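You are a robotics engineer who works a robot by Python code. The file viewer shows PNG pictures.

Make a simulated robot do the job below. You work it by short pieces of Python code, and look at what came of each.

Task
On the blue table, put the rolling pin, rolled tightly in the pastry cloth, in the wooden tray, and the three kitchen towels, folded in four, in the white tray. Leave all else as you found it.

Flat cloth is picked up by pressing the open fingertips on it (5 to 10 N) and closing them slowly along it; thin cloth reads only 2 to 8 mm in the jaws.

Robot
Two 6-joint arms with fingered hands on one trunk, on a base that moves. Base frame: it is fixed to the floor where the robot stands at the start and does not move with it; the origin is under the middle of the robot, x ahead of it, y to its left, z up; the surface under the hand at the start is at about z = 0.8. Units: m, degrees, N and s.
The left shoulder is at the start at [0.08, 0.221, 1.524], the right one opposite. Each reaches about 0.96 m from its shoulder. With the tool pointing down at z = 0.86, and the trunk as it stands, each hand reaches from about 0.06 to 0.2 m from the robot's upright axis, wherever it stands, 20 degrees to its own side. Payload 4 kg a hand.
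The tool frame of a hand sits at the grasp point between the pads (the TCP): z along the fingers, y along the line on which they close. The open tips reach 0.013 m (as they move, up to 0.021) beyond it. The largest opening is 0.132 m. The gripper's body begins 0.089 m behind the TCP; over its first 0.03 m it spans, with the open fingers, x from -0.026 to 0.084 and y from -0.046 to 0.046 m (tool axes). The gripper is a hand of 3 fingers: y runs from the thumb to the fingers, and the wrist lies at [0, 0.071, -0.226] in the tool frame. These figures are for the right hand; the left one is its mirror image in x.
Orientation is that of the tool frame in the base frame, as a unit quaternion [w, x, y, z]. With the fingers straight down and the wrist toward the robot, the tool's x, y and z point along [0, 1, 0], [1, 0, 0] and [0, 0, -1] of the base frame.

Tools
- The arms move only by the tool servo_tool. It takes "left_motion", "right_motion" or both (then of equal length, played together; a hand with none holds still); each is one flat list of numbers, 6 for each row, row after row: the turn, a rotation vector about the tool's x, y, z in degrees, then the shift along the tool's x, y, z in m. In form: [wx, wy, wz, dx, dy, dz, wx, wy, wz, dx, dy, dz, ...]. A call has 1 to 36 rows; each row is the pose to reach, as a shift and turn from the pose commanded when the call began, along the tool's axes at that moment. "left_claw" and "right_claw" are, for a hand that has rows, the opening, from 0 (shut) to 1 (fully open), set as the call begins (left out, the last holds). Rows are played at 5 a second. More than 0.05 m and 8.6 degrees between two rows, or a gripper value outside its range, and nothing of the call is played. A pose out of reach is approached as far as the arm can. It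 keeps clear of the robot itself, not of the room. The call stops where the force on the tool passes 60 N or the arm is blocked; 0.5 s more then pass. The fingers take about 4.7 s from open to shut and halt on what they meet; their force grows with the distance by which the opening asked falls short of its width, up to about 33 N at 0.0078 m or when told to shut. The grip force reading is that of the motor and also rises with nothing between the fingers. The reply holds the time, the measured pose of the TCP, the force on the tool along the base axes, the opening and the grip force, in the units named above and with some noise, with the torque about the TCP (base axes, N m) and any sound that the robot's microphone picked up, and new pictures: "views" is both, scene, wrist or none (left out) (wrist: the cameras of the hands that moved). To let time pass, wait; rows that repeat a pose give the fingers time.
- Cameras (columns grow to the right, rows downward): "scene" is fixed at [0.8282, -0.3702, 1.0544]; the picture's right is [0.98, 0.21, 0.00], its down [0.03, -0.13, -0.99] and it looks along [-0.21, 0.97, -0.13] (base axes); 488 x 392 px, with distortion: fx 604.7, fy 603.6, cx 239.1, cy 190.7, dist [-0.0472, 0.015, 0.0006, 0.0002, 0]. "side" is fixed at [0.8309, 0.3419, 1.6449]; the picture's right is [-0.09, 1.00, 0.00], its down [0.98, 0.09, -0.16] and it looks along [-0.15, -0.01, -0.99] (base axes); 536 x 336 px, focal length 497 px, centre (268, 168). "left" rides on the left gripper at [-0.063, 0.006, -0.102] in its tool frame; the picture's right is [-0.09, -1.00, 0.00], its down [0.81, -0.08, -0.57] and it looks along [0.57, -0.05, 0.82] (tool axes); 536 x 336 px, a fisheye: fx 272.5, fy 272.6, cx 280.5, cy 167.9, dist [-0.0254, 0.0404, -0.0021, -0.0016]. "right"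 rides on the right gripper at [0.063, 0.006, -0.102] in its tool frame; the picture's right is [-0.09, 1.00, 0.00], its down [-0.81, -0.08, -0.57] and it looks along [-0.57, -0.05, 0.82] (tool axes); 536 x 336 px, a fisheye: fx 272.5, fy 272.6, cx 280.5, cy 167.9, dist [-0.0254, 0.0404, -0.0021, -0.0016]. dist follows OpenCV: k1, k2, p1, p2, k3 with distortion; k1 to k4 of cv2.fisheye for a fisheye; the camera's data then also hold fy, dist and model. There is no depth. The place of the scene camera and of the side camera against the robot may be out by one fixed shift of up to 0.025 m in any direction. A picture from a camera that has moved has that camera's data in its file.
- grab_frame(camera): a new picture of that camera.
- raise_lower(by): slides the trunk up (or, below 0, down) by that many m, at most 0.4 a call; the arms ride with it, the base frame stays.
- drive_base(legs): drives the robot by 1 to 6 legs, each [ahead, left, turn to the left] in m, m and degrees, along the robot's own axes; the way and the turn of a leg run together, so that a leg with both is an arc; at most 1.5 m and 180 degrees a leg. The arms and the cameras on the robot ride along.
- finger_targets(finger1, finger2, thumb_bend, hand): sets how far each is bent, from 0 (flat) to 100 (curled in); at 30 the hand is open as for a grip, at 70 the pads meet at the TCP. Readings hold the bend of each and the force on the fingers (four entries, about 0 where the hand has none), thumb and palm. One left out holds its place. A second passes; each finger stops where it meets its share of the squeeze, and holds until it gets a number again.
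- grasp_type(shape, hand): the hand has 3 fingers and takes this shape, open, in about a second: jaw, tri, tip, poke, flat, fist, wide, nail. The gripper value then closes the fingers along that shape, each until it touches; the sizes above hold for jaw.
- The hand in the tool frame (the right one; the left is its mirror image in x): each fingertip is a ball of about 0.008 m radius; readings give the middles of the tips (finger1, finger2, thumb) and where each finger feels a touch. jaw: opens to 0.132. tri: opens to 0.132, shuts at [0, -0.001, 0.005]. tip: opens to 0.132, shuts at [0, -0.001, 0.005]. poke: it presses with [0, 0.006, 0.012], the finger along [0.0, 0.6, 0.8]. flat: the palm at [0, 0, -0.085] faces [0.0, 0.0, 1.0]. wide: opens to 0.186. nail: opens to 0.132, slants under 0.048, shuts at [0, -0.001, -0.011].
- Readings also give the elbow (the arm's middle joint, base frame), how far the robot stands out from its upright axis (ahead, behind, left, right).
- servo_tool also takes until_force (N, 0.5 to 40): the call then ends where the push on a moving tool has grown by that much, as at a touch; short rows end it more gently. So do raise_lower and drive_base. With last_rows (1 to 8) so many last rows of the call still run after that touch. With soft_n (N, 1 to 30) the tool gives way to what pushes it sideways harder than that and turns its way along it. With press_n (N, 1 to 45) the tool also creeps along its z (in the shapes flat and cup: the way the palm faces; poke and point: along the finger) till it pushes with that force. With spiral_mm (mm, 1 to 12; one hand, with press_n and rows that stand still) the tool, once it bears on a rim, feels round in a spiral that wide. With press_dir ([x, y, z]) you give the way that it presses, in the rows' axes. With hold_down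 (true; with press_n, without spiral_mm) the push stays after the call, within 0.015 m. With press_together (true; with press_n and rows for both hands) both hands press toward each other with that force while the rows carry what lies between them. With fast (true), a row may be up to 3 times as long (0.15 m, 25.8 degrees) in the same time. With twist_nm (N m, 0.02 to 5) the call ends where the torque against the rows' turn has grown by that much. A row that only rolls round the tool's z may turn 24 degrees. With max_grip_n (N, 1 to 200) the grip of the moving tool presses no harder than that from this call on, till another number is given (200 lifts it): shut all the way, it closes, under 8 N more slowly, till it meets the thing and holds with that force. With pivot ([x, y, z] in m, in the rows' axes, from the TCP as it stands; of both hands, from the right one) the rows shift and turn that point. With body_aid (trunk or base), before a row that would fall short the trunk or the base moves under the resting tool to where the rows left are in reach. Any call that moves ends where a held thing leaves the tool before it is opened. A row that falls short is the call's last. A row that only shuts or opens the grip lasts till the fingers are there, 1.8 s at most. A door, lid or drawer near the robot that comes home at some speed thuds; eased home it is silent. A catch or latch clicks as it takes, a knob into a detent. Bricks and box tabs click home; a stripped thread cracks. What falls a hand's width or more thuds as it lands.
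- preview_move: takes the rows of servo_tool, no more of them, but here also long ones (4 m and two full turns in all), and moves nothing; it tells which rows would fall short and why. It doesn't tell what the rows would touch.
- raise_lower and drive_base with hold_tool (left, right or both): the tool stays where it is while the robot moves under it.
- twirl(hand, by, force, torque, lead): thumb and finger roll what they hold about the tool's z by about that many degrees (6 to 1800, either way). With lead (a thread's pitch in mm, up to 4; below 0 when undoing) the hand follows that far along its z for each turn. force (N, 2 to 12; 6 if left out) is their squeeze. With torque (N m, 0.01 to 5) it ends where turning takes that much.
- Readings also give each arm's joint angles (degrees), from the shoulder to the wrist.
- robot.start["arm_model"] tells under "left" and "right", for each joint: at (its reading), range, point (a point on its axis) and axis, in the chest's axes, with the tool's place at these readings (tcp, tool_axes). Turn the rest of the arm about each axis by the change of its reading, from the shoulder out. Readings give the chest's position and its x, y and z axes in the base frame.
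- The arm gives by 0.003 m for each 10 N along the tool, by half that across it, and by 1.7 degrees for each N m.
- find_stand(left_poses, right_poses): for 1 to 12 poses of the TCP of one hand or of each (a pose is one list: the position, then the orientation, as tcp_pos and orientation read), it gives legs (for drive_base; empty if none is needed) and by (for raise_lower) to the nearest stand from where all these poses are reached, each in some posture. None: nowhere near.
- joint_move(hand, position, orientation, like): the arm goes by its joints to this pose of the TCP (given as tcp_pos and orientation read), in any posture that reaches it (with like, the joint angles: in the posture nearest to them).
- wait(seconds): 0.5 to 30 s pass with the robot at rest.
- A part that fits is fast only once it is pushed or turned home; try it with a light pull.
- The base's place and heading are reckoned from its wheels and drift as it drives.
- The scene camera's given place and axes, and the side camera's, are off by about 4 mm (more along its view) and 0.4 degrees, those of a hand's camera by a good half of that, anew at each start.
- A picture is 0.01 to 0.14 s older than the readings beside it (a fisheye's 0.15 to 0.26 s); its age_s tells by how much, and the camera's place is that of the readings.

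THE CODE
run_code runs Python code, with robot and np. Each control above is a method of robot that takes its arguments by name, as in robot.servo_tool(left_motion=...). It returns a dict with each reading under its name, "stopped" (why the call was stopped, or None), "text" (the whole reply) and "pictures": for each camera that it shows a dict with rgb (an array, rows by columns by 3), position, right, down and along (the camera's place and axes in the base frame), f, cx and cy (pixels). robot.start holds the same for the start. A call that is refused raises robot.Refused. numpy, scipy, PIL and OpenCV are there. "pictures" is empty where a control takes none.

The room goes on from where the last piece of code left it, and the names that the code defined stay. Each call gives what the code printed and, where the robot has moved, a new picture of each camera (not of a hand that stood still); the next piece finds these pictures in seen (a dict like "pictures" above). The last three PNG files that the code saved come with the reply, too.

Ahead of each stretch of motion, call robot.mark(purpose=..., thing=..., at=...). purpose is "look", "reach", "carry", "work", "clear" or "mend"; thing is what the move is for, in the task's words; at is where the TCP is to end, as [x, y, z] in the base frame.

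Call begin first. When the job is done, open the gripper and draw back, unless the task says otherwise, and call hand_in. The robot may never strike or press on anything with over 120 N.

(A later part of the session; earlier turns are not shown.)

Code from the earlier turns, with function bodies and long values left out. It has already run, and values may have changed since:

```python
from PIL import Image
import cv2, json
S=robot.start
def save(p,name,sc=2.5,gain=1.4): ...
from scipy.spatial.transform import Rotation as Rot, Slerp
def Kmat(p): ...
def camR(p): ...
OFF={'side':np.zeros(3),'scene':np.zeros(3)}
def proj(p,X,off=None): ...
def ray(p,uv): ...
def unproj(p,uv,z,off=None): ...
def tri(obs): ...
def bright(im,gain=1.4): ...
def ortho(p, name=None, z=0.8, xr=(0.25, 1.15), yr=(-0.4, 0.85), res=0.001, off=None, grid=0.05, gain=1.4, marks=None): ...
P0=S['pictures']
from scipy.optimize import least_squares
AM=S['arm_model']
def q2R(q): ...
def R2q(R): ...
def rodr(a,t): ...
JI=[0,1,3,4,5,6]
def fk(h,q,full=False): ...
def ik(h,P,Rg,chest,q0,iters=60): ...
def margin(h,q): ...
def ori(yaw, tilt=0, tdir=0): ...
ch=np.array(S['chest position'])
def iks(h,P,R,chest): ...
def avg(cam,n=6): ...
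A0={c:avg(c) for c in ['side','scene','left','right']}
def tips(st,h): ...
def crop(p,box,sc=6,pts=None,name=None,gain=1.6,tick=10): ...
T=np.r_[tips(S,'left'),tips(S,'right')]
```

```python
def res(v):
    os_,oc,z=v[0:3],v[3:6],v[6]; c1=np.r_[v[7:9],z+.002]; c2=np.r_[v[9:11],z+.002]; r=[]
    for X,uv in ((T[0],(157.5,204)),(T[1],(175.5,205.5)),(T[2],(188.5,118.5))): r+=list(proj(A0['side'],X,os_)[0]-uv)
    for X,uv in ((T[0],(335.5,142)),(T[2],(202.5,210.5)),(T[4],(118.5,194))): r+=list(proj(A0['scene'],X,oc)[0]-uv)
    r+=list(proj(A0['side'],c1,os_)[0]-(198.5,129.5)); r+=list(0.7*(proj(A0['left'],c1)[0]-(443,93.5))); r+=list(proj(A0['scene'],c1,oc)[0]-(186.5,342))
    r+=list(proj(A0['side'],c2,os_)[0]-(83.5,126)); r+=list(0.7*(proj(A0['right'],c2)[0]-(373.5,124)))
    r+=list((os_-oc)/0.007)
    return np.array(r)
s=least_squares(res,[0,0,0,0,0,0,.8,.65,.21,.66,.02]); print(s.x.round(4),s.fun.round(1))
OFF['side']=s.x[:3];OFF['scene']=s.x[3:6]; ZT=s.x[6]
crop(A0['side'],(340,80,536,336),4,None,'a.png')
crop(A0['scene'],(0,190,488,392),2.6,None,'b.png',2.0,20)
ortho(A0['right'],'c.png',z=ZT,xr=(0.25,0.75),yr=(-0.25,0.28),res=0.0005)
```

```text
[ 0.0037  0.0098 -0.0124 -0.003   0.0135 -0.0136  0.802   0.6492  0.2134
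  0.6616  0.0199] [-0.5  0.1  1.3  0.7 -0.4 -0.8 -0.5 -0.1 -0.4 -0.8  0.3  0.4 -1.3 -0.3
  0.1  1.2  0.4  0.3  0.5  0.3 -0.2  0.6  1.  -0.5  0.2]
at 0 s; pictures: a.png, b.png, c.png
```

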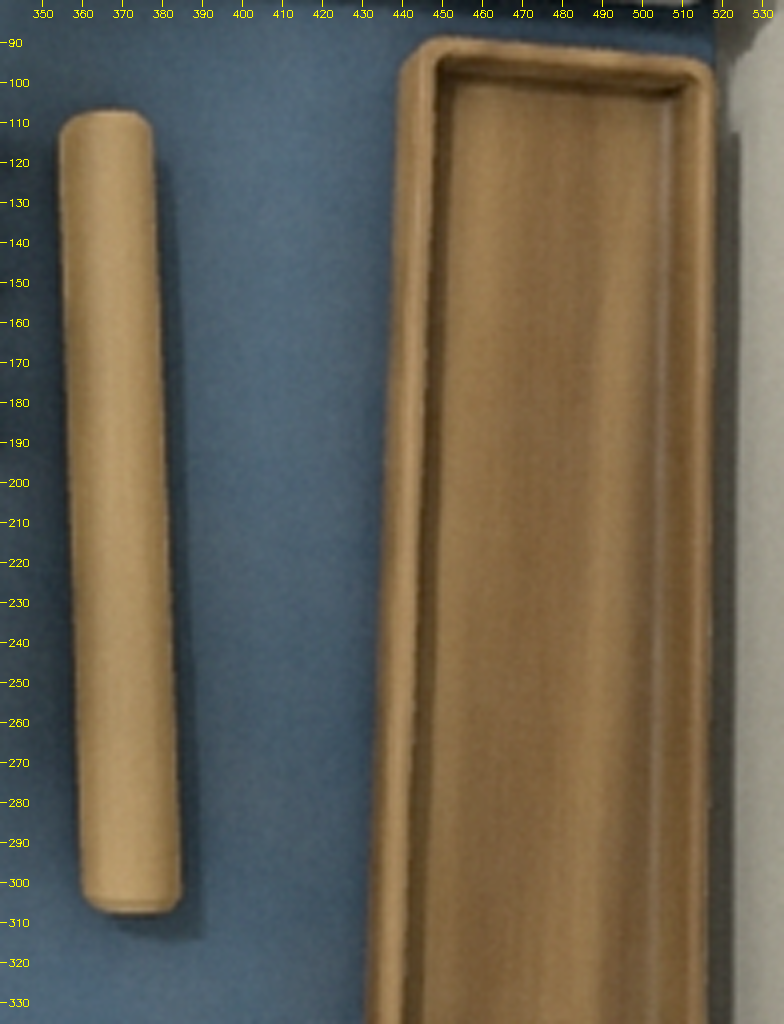

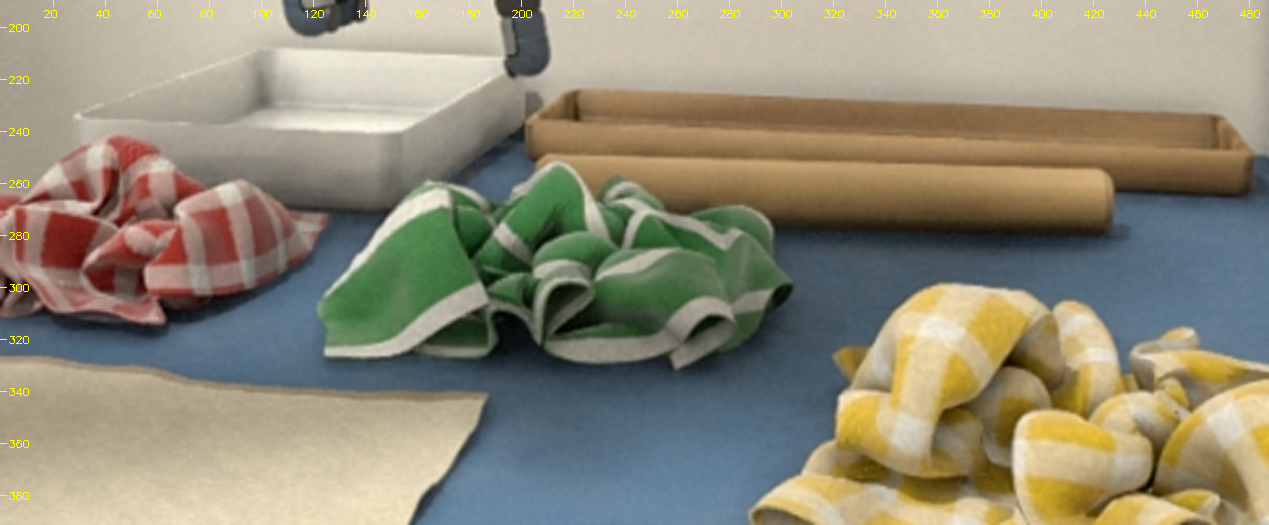

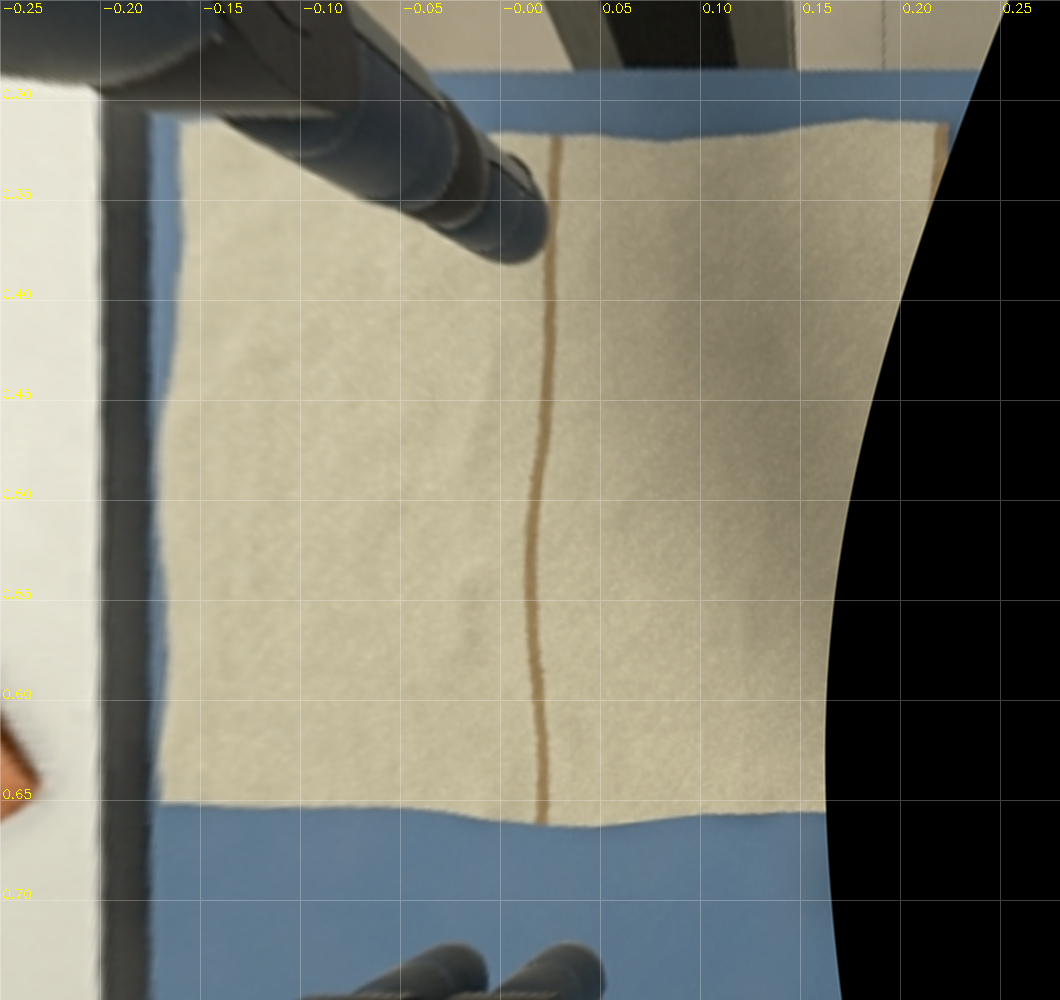

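```python
sd=A0['side'];sc_=A0['scene'];o1=OFF['side'];o2=OFF['scene']
print('pin',unproj(sd,[(354,114),(378,114),(360,303),(385,303),(366,107),(372.5,304.5)],ZT+.02,o1).round(4))
print('pin top ends',unproj(sd,[(366.5,107),(372.5,304.5)],ZT+.039,o1).round(4))
print('pin far end',tri([(sd,(372.5,306),o1),(sc_,(426.5,267),o2),(A0['left'],(218,226))]))
print('wood rim',tri([(sd,(446,91),o1),(sc_,(207,236),o2)]),tri([(sd,(515,97),o1),(sc_,(220,224),o2)]))
print('wood far',unproj(sc_,[(479,248),(470,233.5)],0.84,o2))
print('white',tri([(sd,(363,56),o1),(sc_,(153,240),o2)]))
print('white rim',unproj(sc_,[(30,234),(153,240),(200,211),(99,208)],0.862,o2))
print('wood',unproj(sd,[(447,98),(511,102),(441,330),(513,330)],0.84,o1))
def reach(h,y,yaw,tilt,tdir,dz,z=0.815,by=0):
    ok=[]
    for x in np.arange(0.3,0.96,0.05):
        R=ori(yaw,tilt,tdir); best=None
        sgn=np.sign(((yaw+180)%360)-180) or 1
        for s_ in (1,-1):
            q,e=ik(h,[x,y,z],R,ch+[0,by,dz],[0,20,0,70,30*s_,-70,110*s_],40)
            if e<1e-3: best=s_
        ok.append({None:'.',1:'+',-1:'-'}[best])
    return ''.join(ok)
print('x .30 ... .95')
for dz in (-0.1,-0.2,-0.3,-0.4):
    print(dz,[(yaw,reach('left',0.13,yaw,0,0,dz)) for yaw in (90,150,180,-150,-90)])
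    print('   pin',[(t,reach('left',0.52,-85,t,0,dz,0.825)) for t in (0,10,20)],[(t,reach('left',0.52,-85,t,0,dz,0.825,0.1)) for t in (0,10,20)])
```

```text
pin [[0.6033 0.4759 0.822 ]
 [0.5997 0.5161 0.822 ]
 [0.9104 0.505  0.822 ]
 [0.9068 0.5444 0.822 ]
 [0.5894 0.4953 0.822 ]
 [0.9109 0.5248 0.822 ]]
pin top ends [[0.5951 0.4927 0.841 ]
 [0.9091 0.5208 0.841 ]]
pin far end (array([0.91356644, 0.5265804 , 0.81887938]), [np.float64(0.0009458026346560557), np.float64(0.0018089454372619673), np.float64(0.0023872851438852785)])
wood rim (array([0.55563278, 0.62698869, 0.82771028]), [np.float64(0.004234401683077674), np.float64(0.004234401683077648)]) (array([0.5525785 , 0.74299569, 0.82634841]), [np.float64(0.0017508722859356067), np.float64(0.0017508722859353473)])
wood far [[0.99120949 0.56463548 0.84      ]
 [0.9954596  0.67381248 0.84      ]]
white (array([0.51357058, 0.48071708, 0.84943119]), [np.float64(0.002322503274990116), np.float64(0.002322503274990029)])
white rim [[0.34692628 0.42352196 0.862     ]
 [0.53717428 0.42312229 0.862     ]
 [0.53500852 0.67234843 0.862     ]
 [0.34333105 0.66559587 0.862     ]]
wood [[0.56742824 0.62440548 0.84      ]
 [0.56473182 0.72979549 0.84      ]
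 [0.93767124 0.62799772 0.84      ]
 [0.92768048 0.73818377 0.84      ]]
x .30 ... .95
-0.1 [(90, '++++++++......'), (150, '++++++++++....'), (180, '----------....'), (-150, '---------.....'), (-90, '.-------......')]
   pin [(0, '-------.......'), (10, '--------......'), (20, '---------.....')] [(0, '--------......'), (10, '---------.....'), (20, '---------.....')]
-0.2 [(90, '+++++++++.....'), (150, '+++++++++++...'), (180, '-----------...'), (-150, '----------....'), (-90, '.....----.....')]
   pin [(0, '---------.....'), (10, '---------.....'), (20, '----------....')] [(0, '---------.....'), (10, '----------....'), (20, '-----------...')]
-0.3 [(90, '.....+++++....'), (150, '.++++++++++...'), (180, '.----------...'), (-150, '.----------...'), (-90, '........--....')]
   pin [(0, '---------.....'), (10, '----------....'), (20, '-----------...')] [(0, '----------....'), (10, '-----------...'), (20, '.----------...')]
-0.4 [(90, '........++....'), (150, '..++++++++++..'), (180, '..----.....-..'), (-150, '....-------...'), (-90, '.........-....')]
   pin [(0, '....------....'), (10, '.---------....'), (20, '-----------...')] [(0, '.......---....'), (10, '.....------...'), (20, '..----------..')]
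at 0 s; pictures: none, as the robot has not moved
```

```python
from scipy.interpolate import PchipInterpolator
ST=S; CMD={}
def meas(h): return np.array(ST[h+'_tcp_pos'],float),q2R(ST[h+'_orientation'])
def chestT():
    A=np.array(ST['chest axes']).T; U,_,V=np.linalg.svd(A); return np.array(ST['chest position']),U@V
def cur(h): return CMD[h] if h in CMD else meas(h)
def rows(h,path):
    p0,R0=cur(h); out=[]
    for p,R in path:
        out+=list(np.degrees(Rot.from_matrix(R0.T@R).as_rotvec()))+list(R0.T@(np.array(p)-p0))
    return [float(v) for v in out]
def steps(h,path):
    pp=[cur(h)]+list(path)
    return (max(np.linalg.norm(np.array(a[0])-b[0]) for a,b in zip(pp,pp[1:])), max(np.degrees(Rot.from_matrix(a[1].T@b[1]).magnitude()) for a,b in zip(pp,pp[1:])))
def ease(n,a=0.25):
    t=np.linspace(0,1,401); v=np.minimum(1,np.minimum(t,1-t)/a+0.15) if a>0 else np.ones_like(t); s=np.r_[0,np.cumsum((v[1:]+v[:-1])/2)]; s/=s[-1]
    return np.interp(np.arange(1,n+1)/n,t,s)
def curve(h,wps,n=None,v=0.04,w=7.5,a=0.25,start=None,knots=None):
    W=[start or cur(h)]+[(np.array(p,float),R) for p,R in wps]
    d=[max(np.linalg.norm(x[0]-y[0])/v,np.degrees(Rot.from_matrix(x[1].T@y[1]).magnitude())/w,1e-3) for x,y in zip(W,W[1:])]
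    s=np.r_[0,np.cumsum(d)]; L=s[-1]; s=s/L
    if knots is not None: s=np.array(knots,float)
    if n is None: n=max(2,int(np.ceil(L*(1.3 if a>0 else 1.05))))
    f=PchipInterpolator(s,np.array([x[0] for x in W])); sl=Slerp(s,Rot.from_matrix([x[1] for x in W]))
    u=np.clip(ease(n,a),0,1); return [(f(t),sl(t).as_matrix()) for t in u]
def ikw(h,P,R,q0=None,dz=0,dy=0):
    c,A=chestT(); c=c+[0,dy,dz]
    return ik(h,A.T@(np.array(P)-c),A.T@R,np.zeros(3),q0 if q0 is not None else ST[h+'_joint angles'])
def fkw(h,q):
    c,A=chestT(); p,R=fk(h,q); return c+A@p,A@R
def jcurve(h,qs,n,goal=None):
    Q=np.array([ST[h+'_joint angles']]+list(qs),float); d=np.abs(np.diff(Q,axis=0)).max(1); s=np.r_[0,np.cumsum(d)]/d.sum()
    f=PchipInterpolator(s,Q); p0,R0=cur(h); a,B=fkw(h,Q[0]); u=ease(n,0.15); out=[]
    rv=Rot.from_matrix(R0@B.T).as_rotvec()
    for t in u:
        p,R=fkw(h,f(t)); out.append((p+(p0-a)*(1-t),Rot.from_rotvec(rv*(1-t)).as_matrix()@R))
    return out
def check(h,path,q0=None,dz=0,dy=0):
    q=q0 if q0 is not None else ST[h+'_joint angles']; worst=0;mm=999
    for p,R in path:
        q,e=ikw(h,p,R,q,dz,dy); worst=max(worst,e); mm=min(mm,margin(h,q))
    return 'err %.4f margin %.0f q %s'%(worst,mm,np.round(q).astype(int).tolist())
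def pad(L,R):
    if L and R:
        n=max(len(L),len(R)); L=L+[L[-1]]*(n-len(L)); R=R+[R[-1]]*(n-len(R))
    return L,R
def preview(L=None,R=None):
    L,R=pad(L,R); kw={}
    if L: kw['left_motion']=rows('left',L)
    if R: kw['right_motion']=rows('right',R)
    r=robot.preview_move(**kw); return r['text']
def rep(r=None):
    r=r or ST
    print('t',r['time'],'stopped:',r['stopped'],'chest',np.round(r['chest position'],3).tolist())
    for h in ('left','right'):
        print(' ',h,np.round(r[h+'_tcp_pos'],4).tolist(),'F',r[h+'_contact_force'],'w',r[h+'_width'],'grip',r[h+'_finger_force'],'q',np.round(r[h+'_joint angles']).astype(int).tolist())
TIPLOG=[]
def upd(r):
    global ST
    ST=r
    for h in ('left','right'): TIPLOG.append((r[h+'_width'],r[h+'_finger_force'],r[h+'_fingertips']))
def move(L=None,R=None,lw=None,rw=None,quiet=False,**kw):
    L,R=pad(L,R)
    if L: kw['left_motion']=rows('left',L)
    if R: kw['right_motion']=rows('right',R)
    if lw is not None: kw['left_claw']=float(np.clip(lw/0.132,0,1))
    if rw is not None: kw['right_claw']=float(np.clip(rw/0.132,0,1))
    r=robot.servo_tool(**kw); upd(r)
    for h,P in (('left',L),('right',R)):
        if P:
            if r['stopped'] or 'press_n' in kw or 'soft_n' in kw or np.linalg.norm(np.array(r[h+'_tcp_pos'])-P[-1][0])>0.008: CMD.pop(h,None)
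            else: CMD[h]=(np.array(P[-1][0]),P[-1][1])
    if not quiet: rep(r)
    return r
def hold(h,n): return [cur(h)]*n
def trunk(by,**kw):
    r=robot.raise_lower(by=by,**kw); upd(r); CMD.clear(); rep(r); return r
def drive(legs,**kw):
    r=robot.drive_base(legs=legs,**kw); upd(r); CMD.clear(); rep(r); print(r['robot x, y, heading']); return r
PIN=np.array([0.753,0.509,0.828]); pa=5.3
Rpick=ori(-90+pa,10,pa)
qL,e=ikw('left',PIN+[0,0,0.27],Rpick,[20,30,0,50,-30,-80,-90]);print(qL.round(),e)
print(ikw('left',PIN,Rpick,qL,dz=-0.2))
Rplace=ori(-180,10,-90)
print(ikw('left',[0.425,0.026,0.83],Rplace,[-20,0,0,100,-20,-60,-140],dz=-0.2))
for yaw in (180,172): 
    print('R',yaw,ikw('right',[0.335,-0.075,0.815],ori(yaw),[-20,0,0,100,20,-60,140],dz=-0.2),ikw('right',[0.70,-0.075,0.85],ori(yaw),[-20,0,0,100,20,-60,140],dz=-0.2))
    print('L',yaw,ikw('left',[0.335,0.125,0.815],ori(-yaw),[-20,0,0,100,-20,-60,-140],dz=-0.2),ikw('left',[0.70,0.125,0.85],ori(-yaw),[-20,0,0,100,-20,-60,-140],dz=-0.2))
qR,e=ikw('right',[0.38,-0.15,1.19],ori(170),[-20,0,0,100,20,-60,140]);print(qR.round(),e)
PL=jcurve('left',[qL],28);PR=jcurve('right',[qR],28)
print(steps('left',PL),steps('right',PR))
print(np.array([p for p,R in PL[::4]]).round(3),np.array([p for p,R in PR[::4]]).round(3))
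print(preview(PL,PR))
```

```text
[ 18.  56.   0.  36. -38. -76. -95.] 4.3510073712005184e-05
(array([ 18.51919509,  66.95644825,   0.        ,   2.        ,
       -44.23241824, -57.40207445, -78.8596403 ]), np.float64(0.008055778965954519))
(array([ -29.58710344,   -7.6526086 ,    0.        ,  121.78243874,
        -12.06672325,  -74.83216365, -147.76481368]), np.float64(2.2964657160891147e-06))
R 180 (array([-38.05106699, -16.99770906,   0.        , 130.3683128 ,
       -23.60199092, -80.73402957, 172.        ]), np.float64(0.1995008275741127)) (array([-14.92316286,  32.62461714,   0.        ,  72.39843547,
       -10.37684392, -66.32800342, 172.        ]), np.float64(0.11019761467794237))
L 180 (array([ -27.49504921,  -25.79931597,    0.        ,  134.04368408,
        -18.13886035,  -72.44221818, -152.61500219]), np.float64(1.0774880650872542e-06)) (array([  -9.90238025,   29.64986294,    0.        ,   76.55080122,
         -6.91355602,  -66.77608628, -169.64240559]), np.float64(1.3304216075307186e-06))
R 172 (array([-39.23684957, -14.43285596,   0.        , 129.01830726,
       -28.18916878, -85.50266717, 172.        ]), np.float64(0.2323180434875422)) (array([-15.87998864,  34.32546142,   0.        ,  70.19829439,
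       -16.2710546 , -67.83933351, 172.        ]), np.float64(0.1532358685002548))
L 172 (array([ -29.7554075 ,  -24.86841603,    0.        ,  133.46227162,
        -23.90408567,  -76.26764471, -143.31038933]), np.float64(7.074226898705483e-07)) (array([ -10.88052842,   30.04745489,    0.        ,   75.8975566 ,
        -12.96532673,  -68.01517293, -160.38902045]), np.float64(7.569481769862573e-05))
[ -19.    0.    0.  147.  -20. -111.  172.] 0.11294654416365535
(np.float64(0.01589563203792168), np.float64(3.9118472393561823)) (np.float64(0.019934353125966964), np.float64(7.761936928397924))
[[0.731 0.224 0.982]
 [0.753 0.252 0.997]
 [0.772 0.29  1.016]
 [0.783 0.331 1.034]
 [0.784 0.378 1.051]
 [0.776 0.43  1.069]
 [0.761 0.486 1.089]] [[ 0.562  0.096  0.98 ]
 [ 0.591  0.047  0.995]
 [ 0.6   -0.016  1.029]
 [ 0.578 -0.076  1.071]
 [ 0.53  -0.125  1.111]
 [ 0.47  -0.159  1.147]
 [ 0.409 -0.18   1.18 ]]
right hand would fall short: row 28 (row 28: joint 3, 6 at its end (1 is at the shoulder); short by 0.003 m and 1.0 degrees; the last pose is in reach with the trunk moved by 0.05 m; with body_aid the robot looks for a place from which the rows are in reach)
left fingertips at the last pose, as now bent (base frame): [[0.747, 0.433, 1.093], [0.771, 0.435, 1.097], [0.745, 0.583, 1.096]]
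right fingertips at the last pose, as now bent (base frame): [[0.313, -0.211, 1.198], [0.31, -0.188, 1.192], [0.459, -0.178, 1.187]]
at 0 s; pictures: scene, side
```

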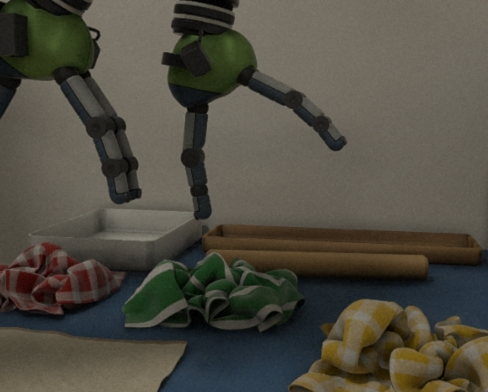

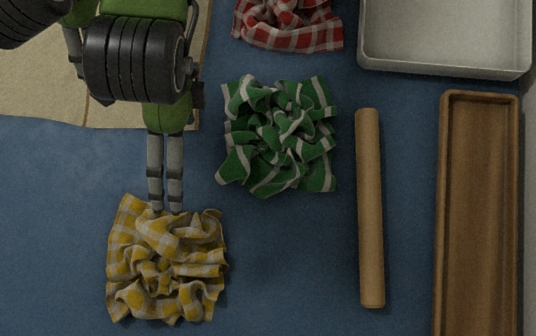

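```python
for lean in (12,16,20):
  for dz in (-0.2,-0.24):
    print(lean,dz,[np.round(a,3) for a in ikw('left',PIN,ori(-90+pa,lean,pa),qL,dz=dz)])
for dz in (-0.2,-0.24):
  for yaw in (180,172): 
    print('R',yaw,[ikw('right',P,ori(yaw),[-20,0,0,100,-20,-60,-140],dz=dz)[0].round() for P in ([0.335,-0.075,0.815],[0.36,-0.075,0.9],[0.70,-0.075,0.85])])
Rpick=ori(-90+pa,15,pa)
qL,e=ikw('left',PIN+[0,0,0.22+0.05],Rpick,[20,30,0,50,-30,-80,-90]);print(qL.round(),e)
qR,e=ikw('right',[0.42,-0.15,1.17],ori(170),[-20,0,0,100,-20,-60,-140]);print(qR.round(),e)
PL=jcurve('left',[qL],27);PR=jcurve('right',[qR],27)
print(steps('left',PL),steps('right',PR))
print(np.array([p for p,R in PL[::4]]).round(3),np.array([p for p,R in PR[::4]]).round(3))
print(preview(PL,PR))
```

```text
12 -0.2 [array([ 18.648,  61.809,   0.   ,  12.116, -42.816, -59.94 , -81.358]), np.float64(0.001)]
12 -0.24 [array([ 18.638,  54.411,   0.   ,  33.957, -38.489, -71.063, -91.738]), np.float64(0.0)]
16 -0.2 [array([ 18.948,  51.534,   0.   ,  32.158, -39.686, -64.175, -86.213]), np.float64(0.0)]
16 -0.24 [array([ 18.947,  49.49 ,   0.   ,  42.823, -37.462, -70.924, -92.026]), np.float64(0.0)]
20 -0.2 [array([ 19.265,  46.601,   0.   ,  40.763, -38.677, -63.765, -86.402]), np.float64(0.0)]
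20 -0.24 [array([ 19.264,  45.594,   0.   ,  49.334, -36.69 , -69.757, -91.431]), np.float64(0.0)]
R 180 [array([ -38.,  -21.,    0.,  131.,  -24.,  -78., -143.]), array([ -35.,  -12.,    0.,  139.,  -22.,  -92., -153.]), array([ -15.,   31.,    0.,   74.,  -10.,  -66., -164.])]
R 172 [array([ -40.,  -20.,    0.,  130.,  -29.,  -82., -135.]), array([ -37.,  -11.,    0.,  138.,  -27.,  -96., -146.]), array([ -16.,   32.,    0.,   73.,  -16.,  -68., -155.])]
R 180 [array([ -38.,  -19.,    0.,  136.,  -24.,  -85., -146.]), array([ -35.,   -7.,    0.,  143.,  -22., -100., -156.]), array([ -15.,   33.,    0.,   78.,  -10.,  -72., -165.])]
R 172 [array([ -40.,  -18.,    0.,  136.,  -29.,  -89., -139.]), array([ -37.,   -6.,    0.,  142.,  -28., -103., -150.]), array([ -16.,   33.,    0.,   77.,  -16.,  -74., -157.])]
[ 19.  50.   0.  47. -37. -75. -95.] 9.825224414694196e-06
[ -17.    1.    0.  141.  -18. -105. -163.] 3.422282797663999e-06
(np.float64(0.016406068285249358), np.float64(4.010584810687658)) (np.float64(0.027934796843227673), np.float64(8.395882364976684))
[[0.731 0.224 0.982]
 [0.753 0.253 0.999]
 [0.772 0.293 1.019]
 [0.782 0.336 1.038]
 [0.782 0.385 1.056]
 [0.773 0.44  1.074]
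 [0.757 0.496 1.093]] [[ 0.562  0.102  0.98 ]
 [ 0.591  0.118  0.995]
 [ 0.594  0.119  1.031]
 [ 0.565  0.092  1.068]
 [ 0.52   0.038  1.098]
 [ 0.472 -0.041  1.125]
 [ 0.429 -0.13   1.16 ]]
every row is in reach
left fingertips at the last pose, as now bent (base frame): [[0.748, 0.433, 1.092], [0.771, 0.435, 1.098], [0.745, 0.583, 1.096]]
right fingertips at the last pose, as now bent (base frame): [[0.343, -0.151, 1.166], [0.347, -0.127, 1.166], [0.492, -0.165, 1.167]]
at 0 s; pictures: scene, side
```

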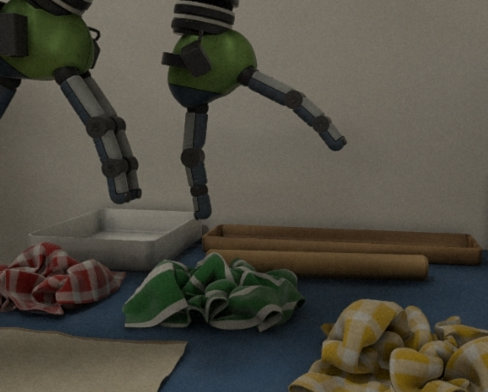

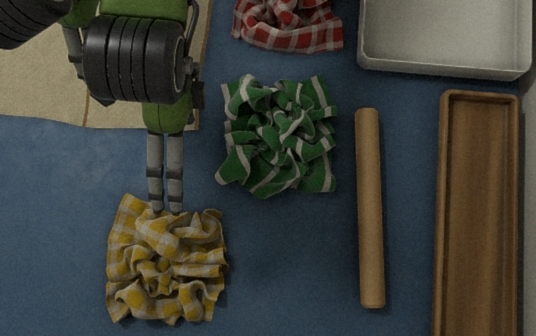

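```python
robot.mark(purpose='reach',thing='rolling pin',at=PIN.tolist())
move(PL,PR,lw=0.062,rw=0.046)
print(ST['text'])
```

```text
t 6.7 stopped: None chest [0.004, 0.001, 1.524]
  left [0.7513, 0.508, 1.0996] F [1.0, -2.3, -0.9] w 0.0616 grip 0.0 q [19, 49, 0, 50, -36, -77, -96]
  right [0.4181, -0.1512, 1.1706] F [0.3, -0.5, 0.4] w 0.0454 grip 0.0 q [-17, 0, 0, 142, -17, -105, -163]
time: 6.7
left_tcp_pos: [0.7513, 0.508, 1.0996]
left_orientation: [-0.005, 0.99, 0.046, 0.132]
left_contact_force: [1.0, -2.3, -0.9]
left_wrist_torque: [0.36, 0.18, 0.08]
left_width: 0.0616
left_finger_force: 0.0
left_shape: jaw
left_bend: [51.0, 51.0, 51.0]
left_finger forces: [0.0, 0.0, 0.0, 0.0, 0.0, 0.1]
left_fingertips: [[-0.012, 0.0391, 0.0056], [0.0119, 0.0391, 0.0056], [-0.0003, -0.0401, 0.0049]]
left_joint angles: [18.9, 48.7, 0.0, 50.1, -36.4, -76.7, -96.4]
left_elbow: [0.37, 0.32, 1.305]
right_tcp_pos: [0.4181, -0.1512, 1.1706]
right_orientation: [0.0, -0.642, 0.767, 0.002]
right_contact_force: [0.3, -0.5, 0.4]
right_wrist_torque: [0.09, 0.06, 0.0]
right_width: 0.0454
right_finger_force: 0.0
right_shape: jaw
right_bend: [56.0, 56.0, 56.0]
right_finger forces: [0.0, 0.0, 0.0, 0.1, 0.0, 0.0]
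right_fingertips: [[0.0122, 0.0305, 0.0057], [-0.0123, 0.0306, 0.0049], [-0.0005, -0.0321, 0.0043]]
right_joint angles: [-16.8, 0.2, 0.0, 142.4, -17.4, -105.1, -163.3]
right_elbow: [0.118, -0.209, 1.149]
left joints allow a turn about the tool's z of: [60.0, -30.0]
right joints allow a turn about the tool's z of: [30.0, -10.0]
trunk travel left (down, up): [-0.776, 0.064]
robot x, y, heading: [-0.004, 0.0007, 0.2]
stands out: [0.78, 0.29, 0.58, 0.31]
chest position: [0.0041, 0.0012, 1.5236]
chest axes: [[1.0, 0.0, -0.0027], [0.0, 1.0, -0.0008], [0.0027, 0.0008, 1.0]]
at 7 s; pictures: scene, right, left, side
```

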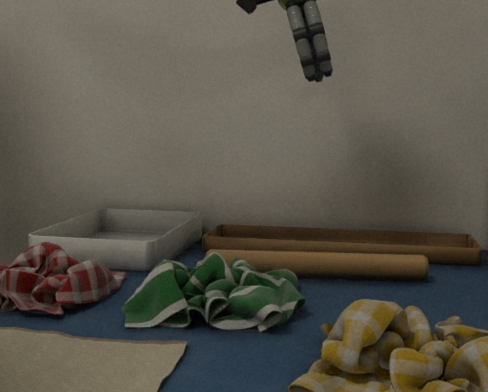

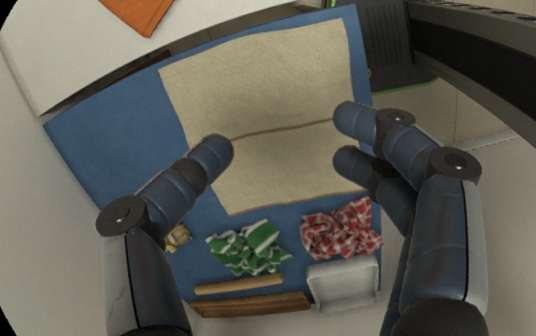

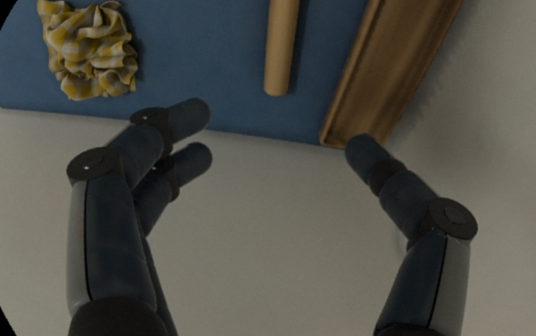

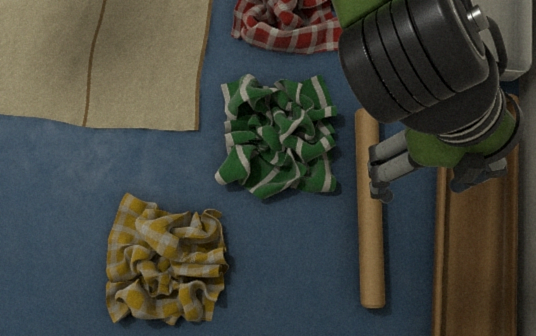

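```python
A1={c:avg(c) for c in ['side','scene','left','right']}
ortho(A1['right'],'a.png',z=ZT,xr=(-0.2,1.1),yr=(-0.4,0.9),res=0.0012,grid=0.1)
ortho(A1['left'],'b.png',z=ZT+0.02,xr=(0.7,1.1),yr=(0.0,0.85),res=0.0007,gain=2)
ortho(A1['side'],'c.png',z=ZT+0.02,xr=(0.38,1.0),yr=(0.0,0.8),res=0.0007,off=o1)
```

```text
at 7 s; pictures: a.png, b.png, c.png
```

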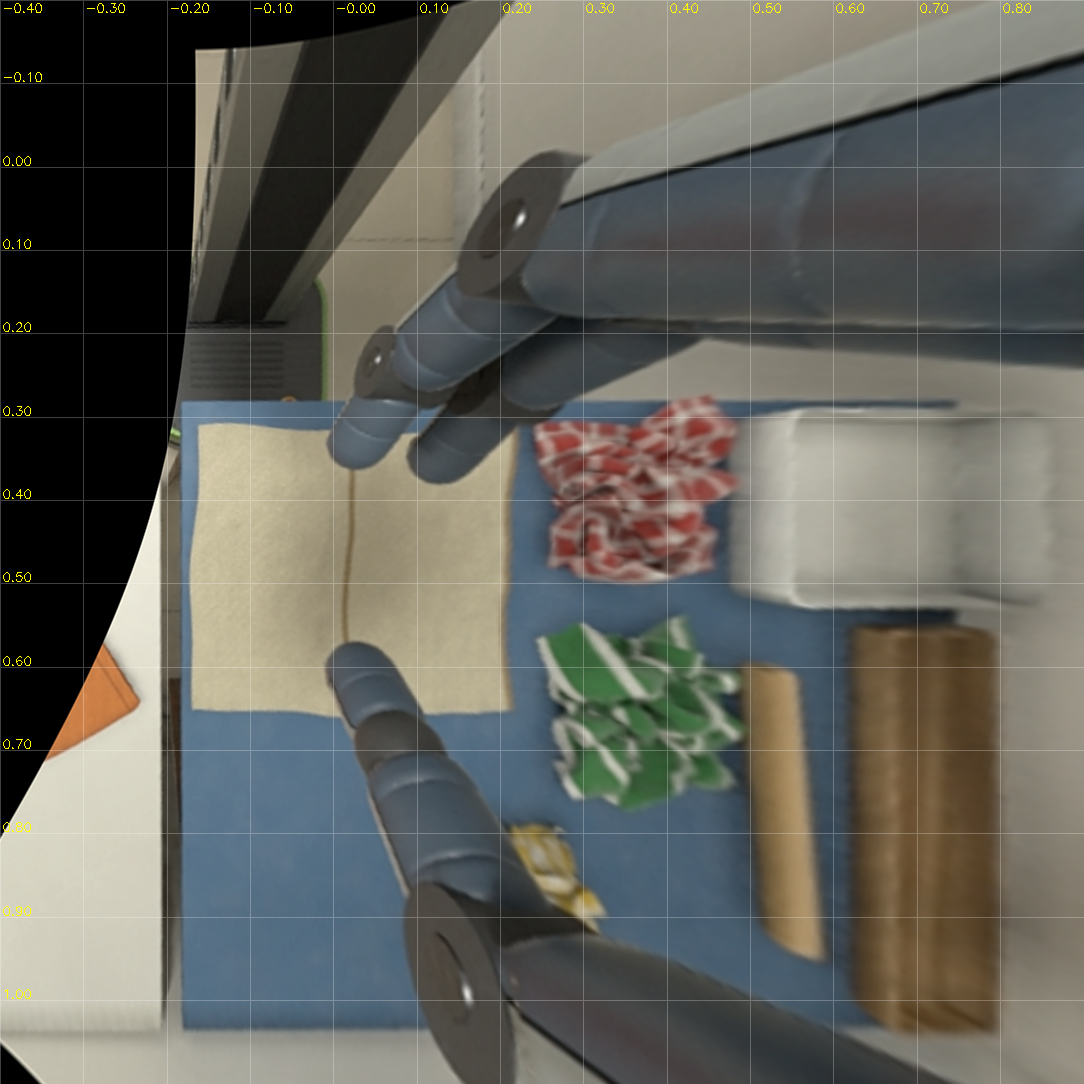

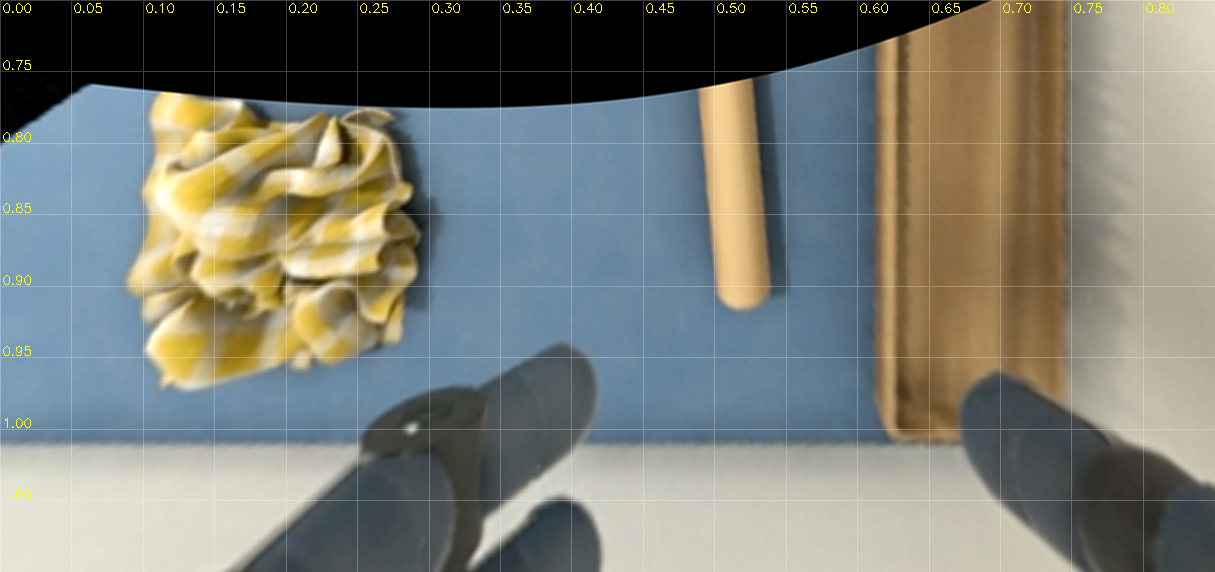

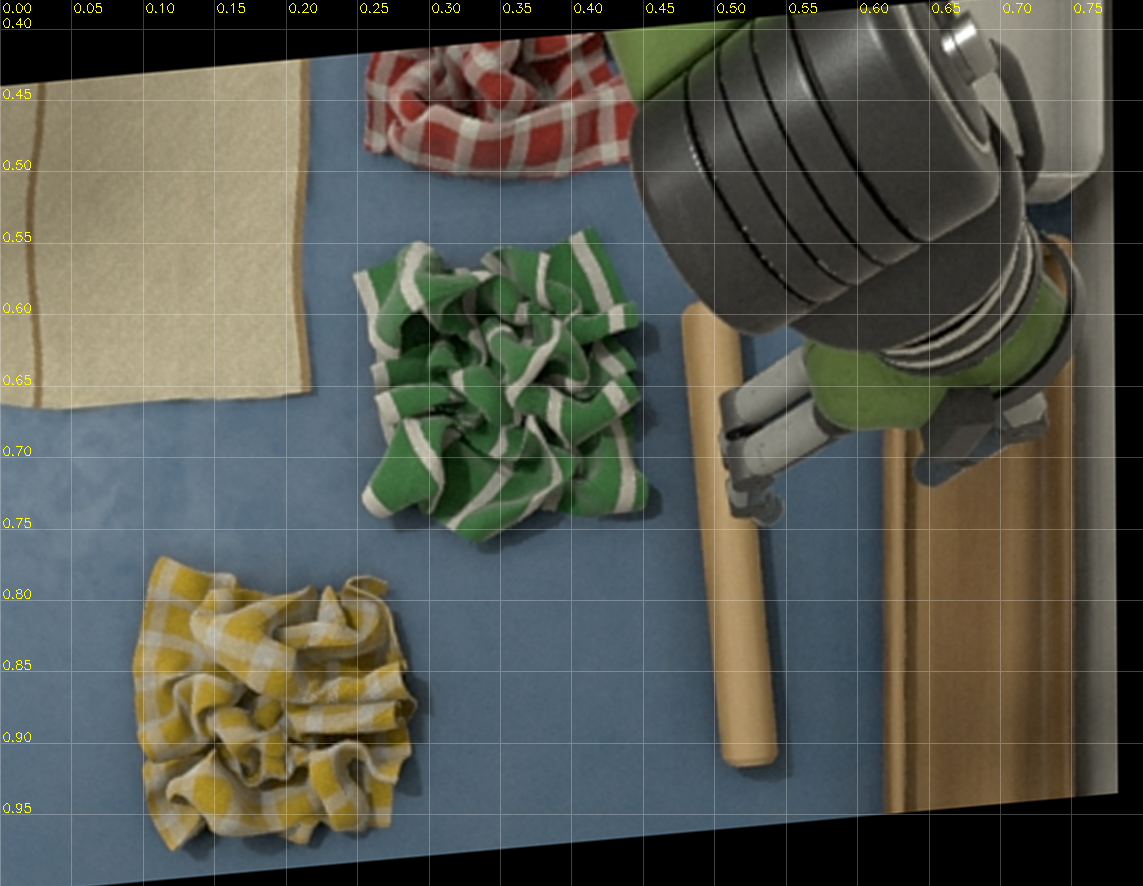

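```python
PIN=np.array([0.754,0.508,0.826])
trunk(-0.2)
P=curve('left',[(PIN,Rpick)],n=5); print(check('left',P))
move(P)
```

```text
t 9.6 stopped: None chest [0.004, 0.001, 1.324]
  left [0.7515, 0.5076, 0.9007] F [0.8, -1.6, -0.6] w 0.0616 grip 0.1 q [19, 49, 0, 50, -36, -77, -96]
  right [0.4181, -0.1518, 0.9715] F [0.3, 0.1, 0.5] w 0.0454 grip 0.2 q [-17, 0, 0, 142, -17, -105, -163]
err 0.0001 margin 24 q [19, 54, 0, 26, -41, -63, -85]
t 11.1 stopped: None chest [0.004, 0.001, 1.324]
  left [0.7532, 0.5081, 0.8248] F [0.5, -2.0, -0.8] w 0.0616 grip 0.1 q [19, 52, 0, 31, -40, -65, -86]
  right [0.4176, -0.1519, 0.971] F [-0.2, -0.2, 0.8] w 0.0454 grip 0.1 q [-17, 0, 0, 142, -17, -105, -163]
at 11 s; pictures: scene, right, left, side
```

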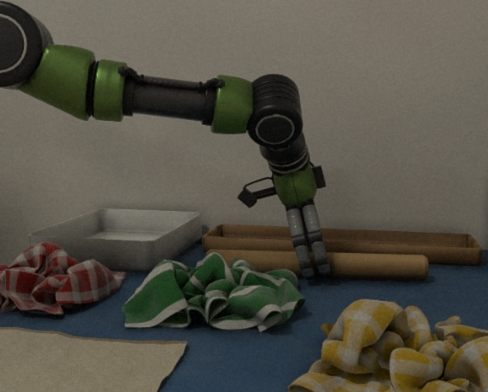

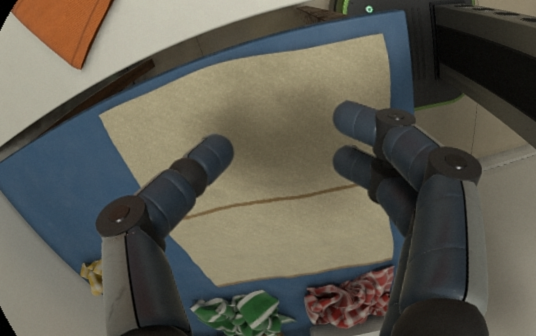

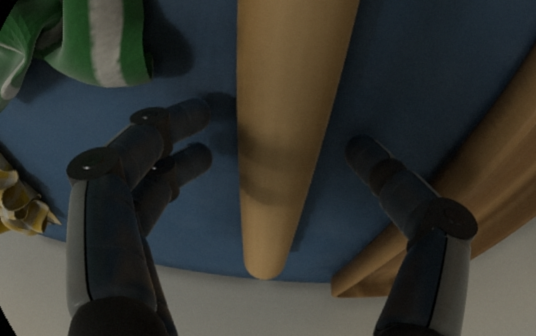

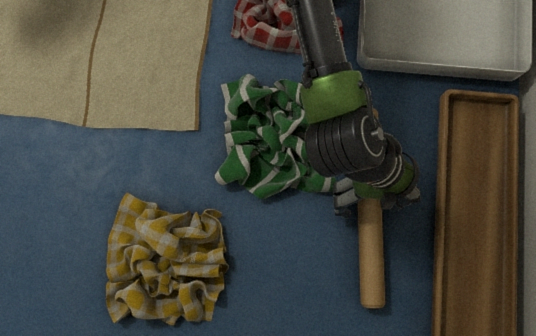

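```python
r=move(hold('left',6),lw=0.0,max_grip_n=25)
print(r['left_finger forces'],r['left_fingertips'])
Rplace=ori(-180,15,-90)
robot.mark(purpose='carry',thing='rolling pin',at=[0.42,0.026,0.829])
p0,R0=cur('left')
sl=Slerp([0,1],Rot.from_matrix([R0,Rplace]))
P=curve('left',[([0.742,0.50,0.88],R0),([0.69,0.44,0.925],sl(0.12).as_matrix()),([0.53,0.2,0.925],sl(0.7).as_matrix()),([0.43,0.04,0.885],Rplace),([0.42,0.026,0.845],Rplace)],v=0.04,w=6)
print(len(P),steps('left',P),check('left',P)); print(preview(P))
if r['left_width']>0.03: move(P)
```

```text
t 13.7 stopped: None chest [0.004, 0.001, 1.324]
  left [0.7533, 0.5081, 0.8243] F [0.5, -1.9, -0.9] w 0.0329 grip 25.3 q [19, 52, 0, 31, -40, -65, -86]
  right [0.4177, -0.1518, 0.9709] F [0.0, -0.2, 0.8] w 0.0454 grip 0.0 q [-17, 0, 0, 142, -17, -105, -163]
[12.6, 12.2, 0.1, 0.0, 25.3, 0.0] [[-0.0112, 0.0242, 0.005], [0.0115, 0.0241, 0.0053], [0.0004, -0.0244, 0.0027]]
25 (np.float64(0.04208997207658607), np.float64(5.507116084608448)) err 0.0001 margin 17 q [-27, -9, 0, 125, -7, -74, -148]
every row is in reach
left fingertips at the last pose, as now bent (base frame): [[0.395, 0.037, 0.835], [0.395, 0.014, 0.841], [0.443, 0.026, 0.84]]
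t 19.9 stopped: None chest [0.002, 0.0, 1.324]
  left [0.4187, 0.0267, 0.8435] F [1.4, -0.1, -2.0] w 0.0327 grip 25.5 q [-27, -10, 0, 125, -7, -74, -148]
  right [0.4176, -0.1527, 0.9707] F [0.2, -0.5, 0.4] w 0.0454 grip 0.0 q [-17, 0, 0, 142, -17, -105, -163]
at 20 s; pictures: scene, left, side
```

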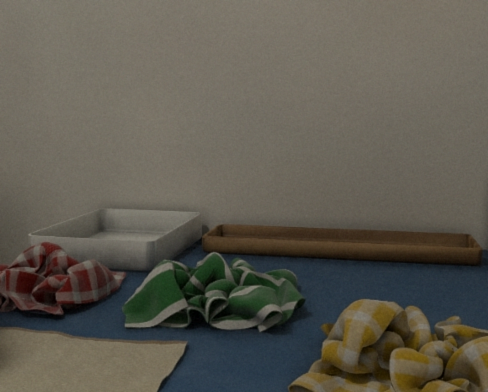

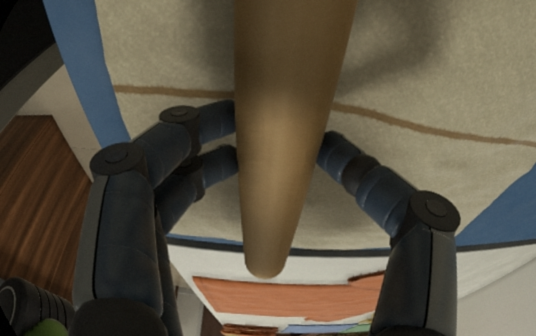

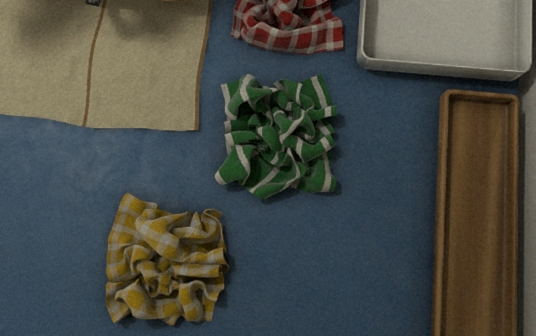

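```python
P=curve('left',[([0.421,0.026,0.822],Rplace)],n=5,a=0)
move(P,until_force=4)
pr=avg('right',3)
ortho(pr,'a.png',z=ZT+0.022,xr=(0.25,0.75),yr=(-0.25,0.3),res=0.0006)
```

```text
t 21.6 stopped: stopped in row 5 (left hand): the force on the tool changed by as much as was asked; the commanded pose now lies on the row's line, as far along as the tool got chest [0.002, 0.0, 1.324]
  left [0.4204, 0.0267, 0.8246] F [0.9, 0.2, 0.2] w 0.0329 grip 24.9 q [-27, -10, 0, 123, -7, -71, -148]
  right [0.418, -0.1526, 0.9706] F [0.1, -0.3, 0.3] w 0.0454 grip 0.0 q [-17, 0, 0, 142, -17, -105, -163]
at 22 s; pictures: scene, left, side, a.png
```

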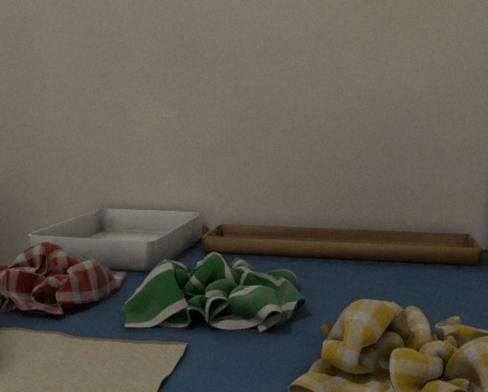

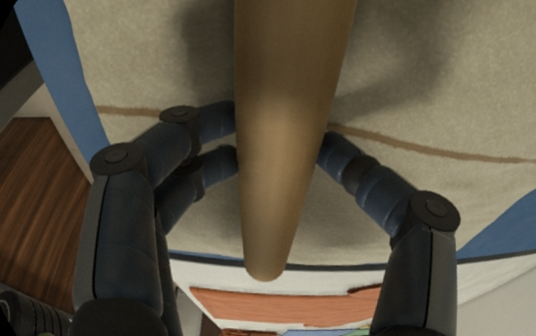

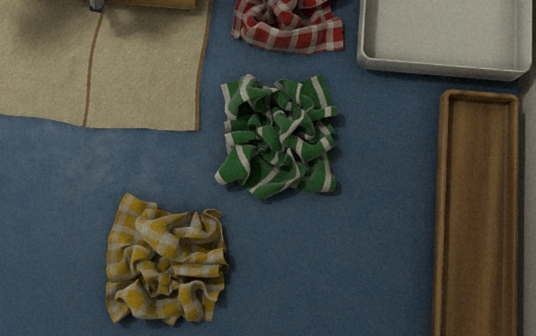

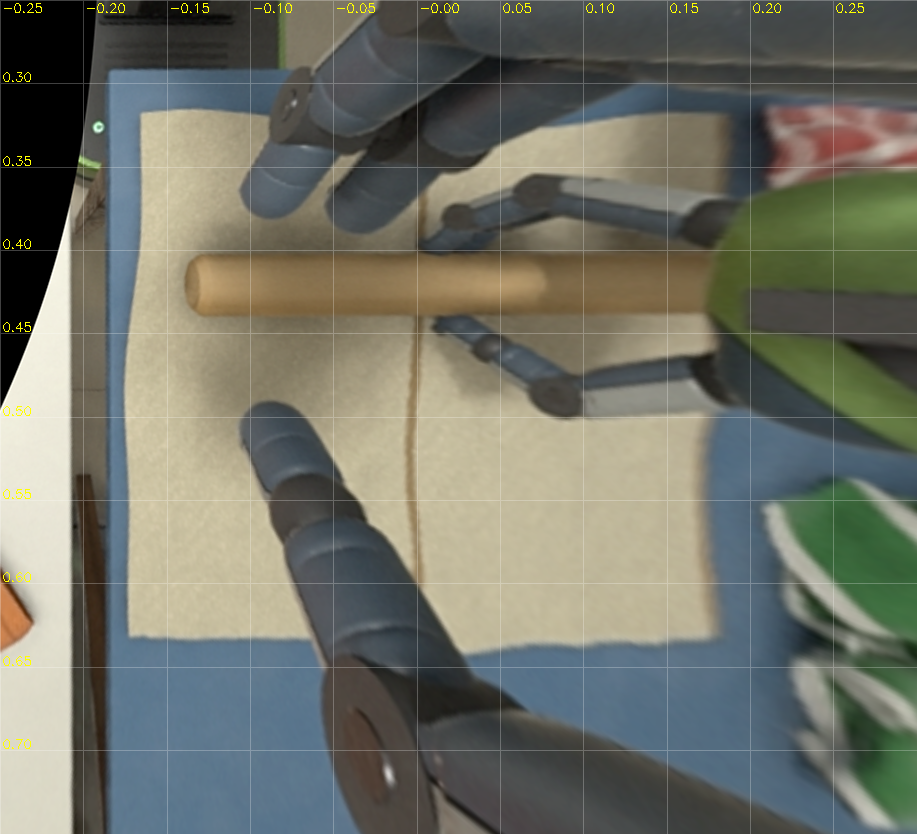

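```python
robot.mark(purpose='clear',thing='rolling pin',at=[0.415,0.035,0.875])
p0,R0=cur('left')
move(hold('left',2)+curve('left',[(p0+[0,0.004,0.045],R0)],n=3,a=0),lw=0.056,quiet=True)
RD=ori(180)
robot.mark(purpose='reach',thing='pastry cloth',at=[0.341,0.15,0.815])
PL=curve('left',[([0.36,0.11,0.87],ori(180,4,-90)),([0.341,0.15,0.835],RD)],n=9)
PR=curve('right',[([0.355,-0.11,0.89],ori(178)),([0.341,-0.10,0.835],RD)],n=9)
print(check('left',PL),check('right',PR),preview(PL,PR))
move(PL,PR,lw=0.04,rw=0.04)
pl=avg('left',3);pr=avg('right',3)
a=ortho(pl,None,z=ZT,xr=(0.26,0.48),yr=(-0.2,0.25),res=0.0005,grid=0.02,gain=2,marks=tips(ST,'left'))
b=ortho(pr,None,z=ZT,xr=(0.26,0.48),yr=(-0.2,0.25),res=0.0005,grid=0.02,marks=tips(ST,'right'))
Image.fromarray(np.r_[a,b]).save('a.png')
```

```text
err 0.0001 margin 8 q [-20, -25, 0, 137, -13, -74, -161] err 0.0000 margin 4 q [-32, -21, 0, 134, -20, -79, -150] every row is in reach
left fingertips at the last pose, as now bent (base frame): [[0.304, 0.162, 0.829], [0.304, 0.138, 0.829], [0.377, 0.15, 0.829]]
right fingertips at the last pose, as now bent (base frame): [[0.31, -0.111, 0.83], [0.31, -0.087, 0.83], [0.373, -0.099, 0.831]]
t 27.0 stopped: None chest [0.001, 0.0, 1.324]
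  left [0.3398, 0.1506, 0.8353] F [1.0, -0.9, 0.1] w 0.0399 grip 0.1 q [-20, -26, 0, 138, -13, -74, -161]
  right [0.3416, -0.0995, 0.8357] F [-0.4, -0.5, 0.5] w 0.0403 grip 0.0 q [-32, -22, 0, 135, -21, -79, -150]
at 27 s; pictures: scene, right, left, side, a.png
```

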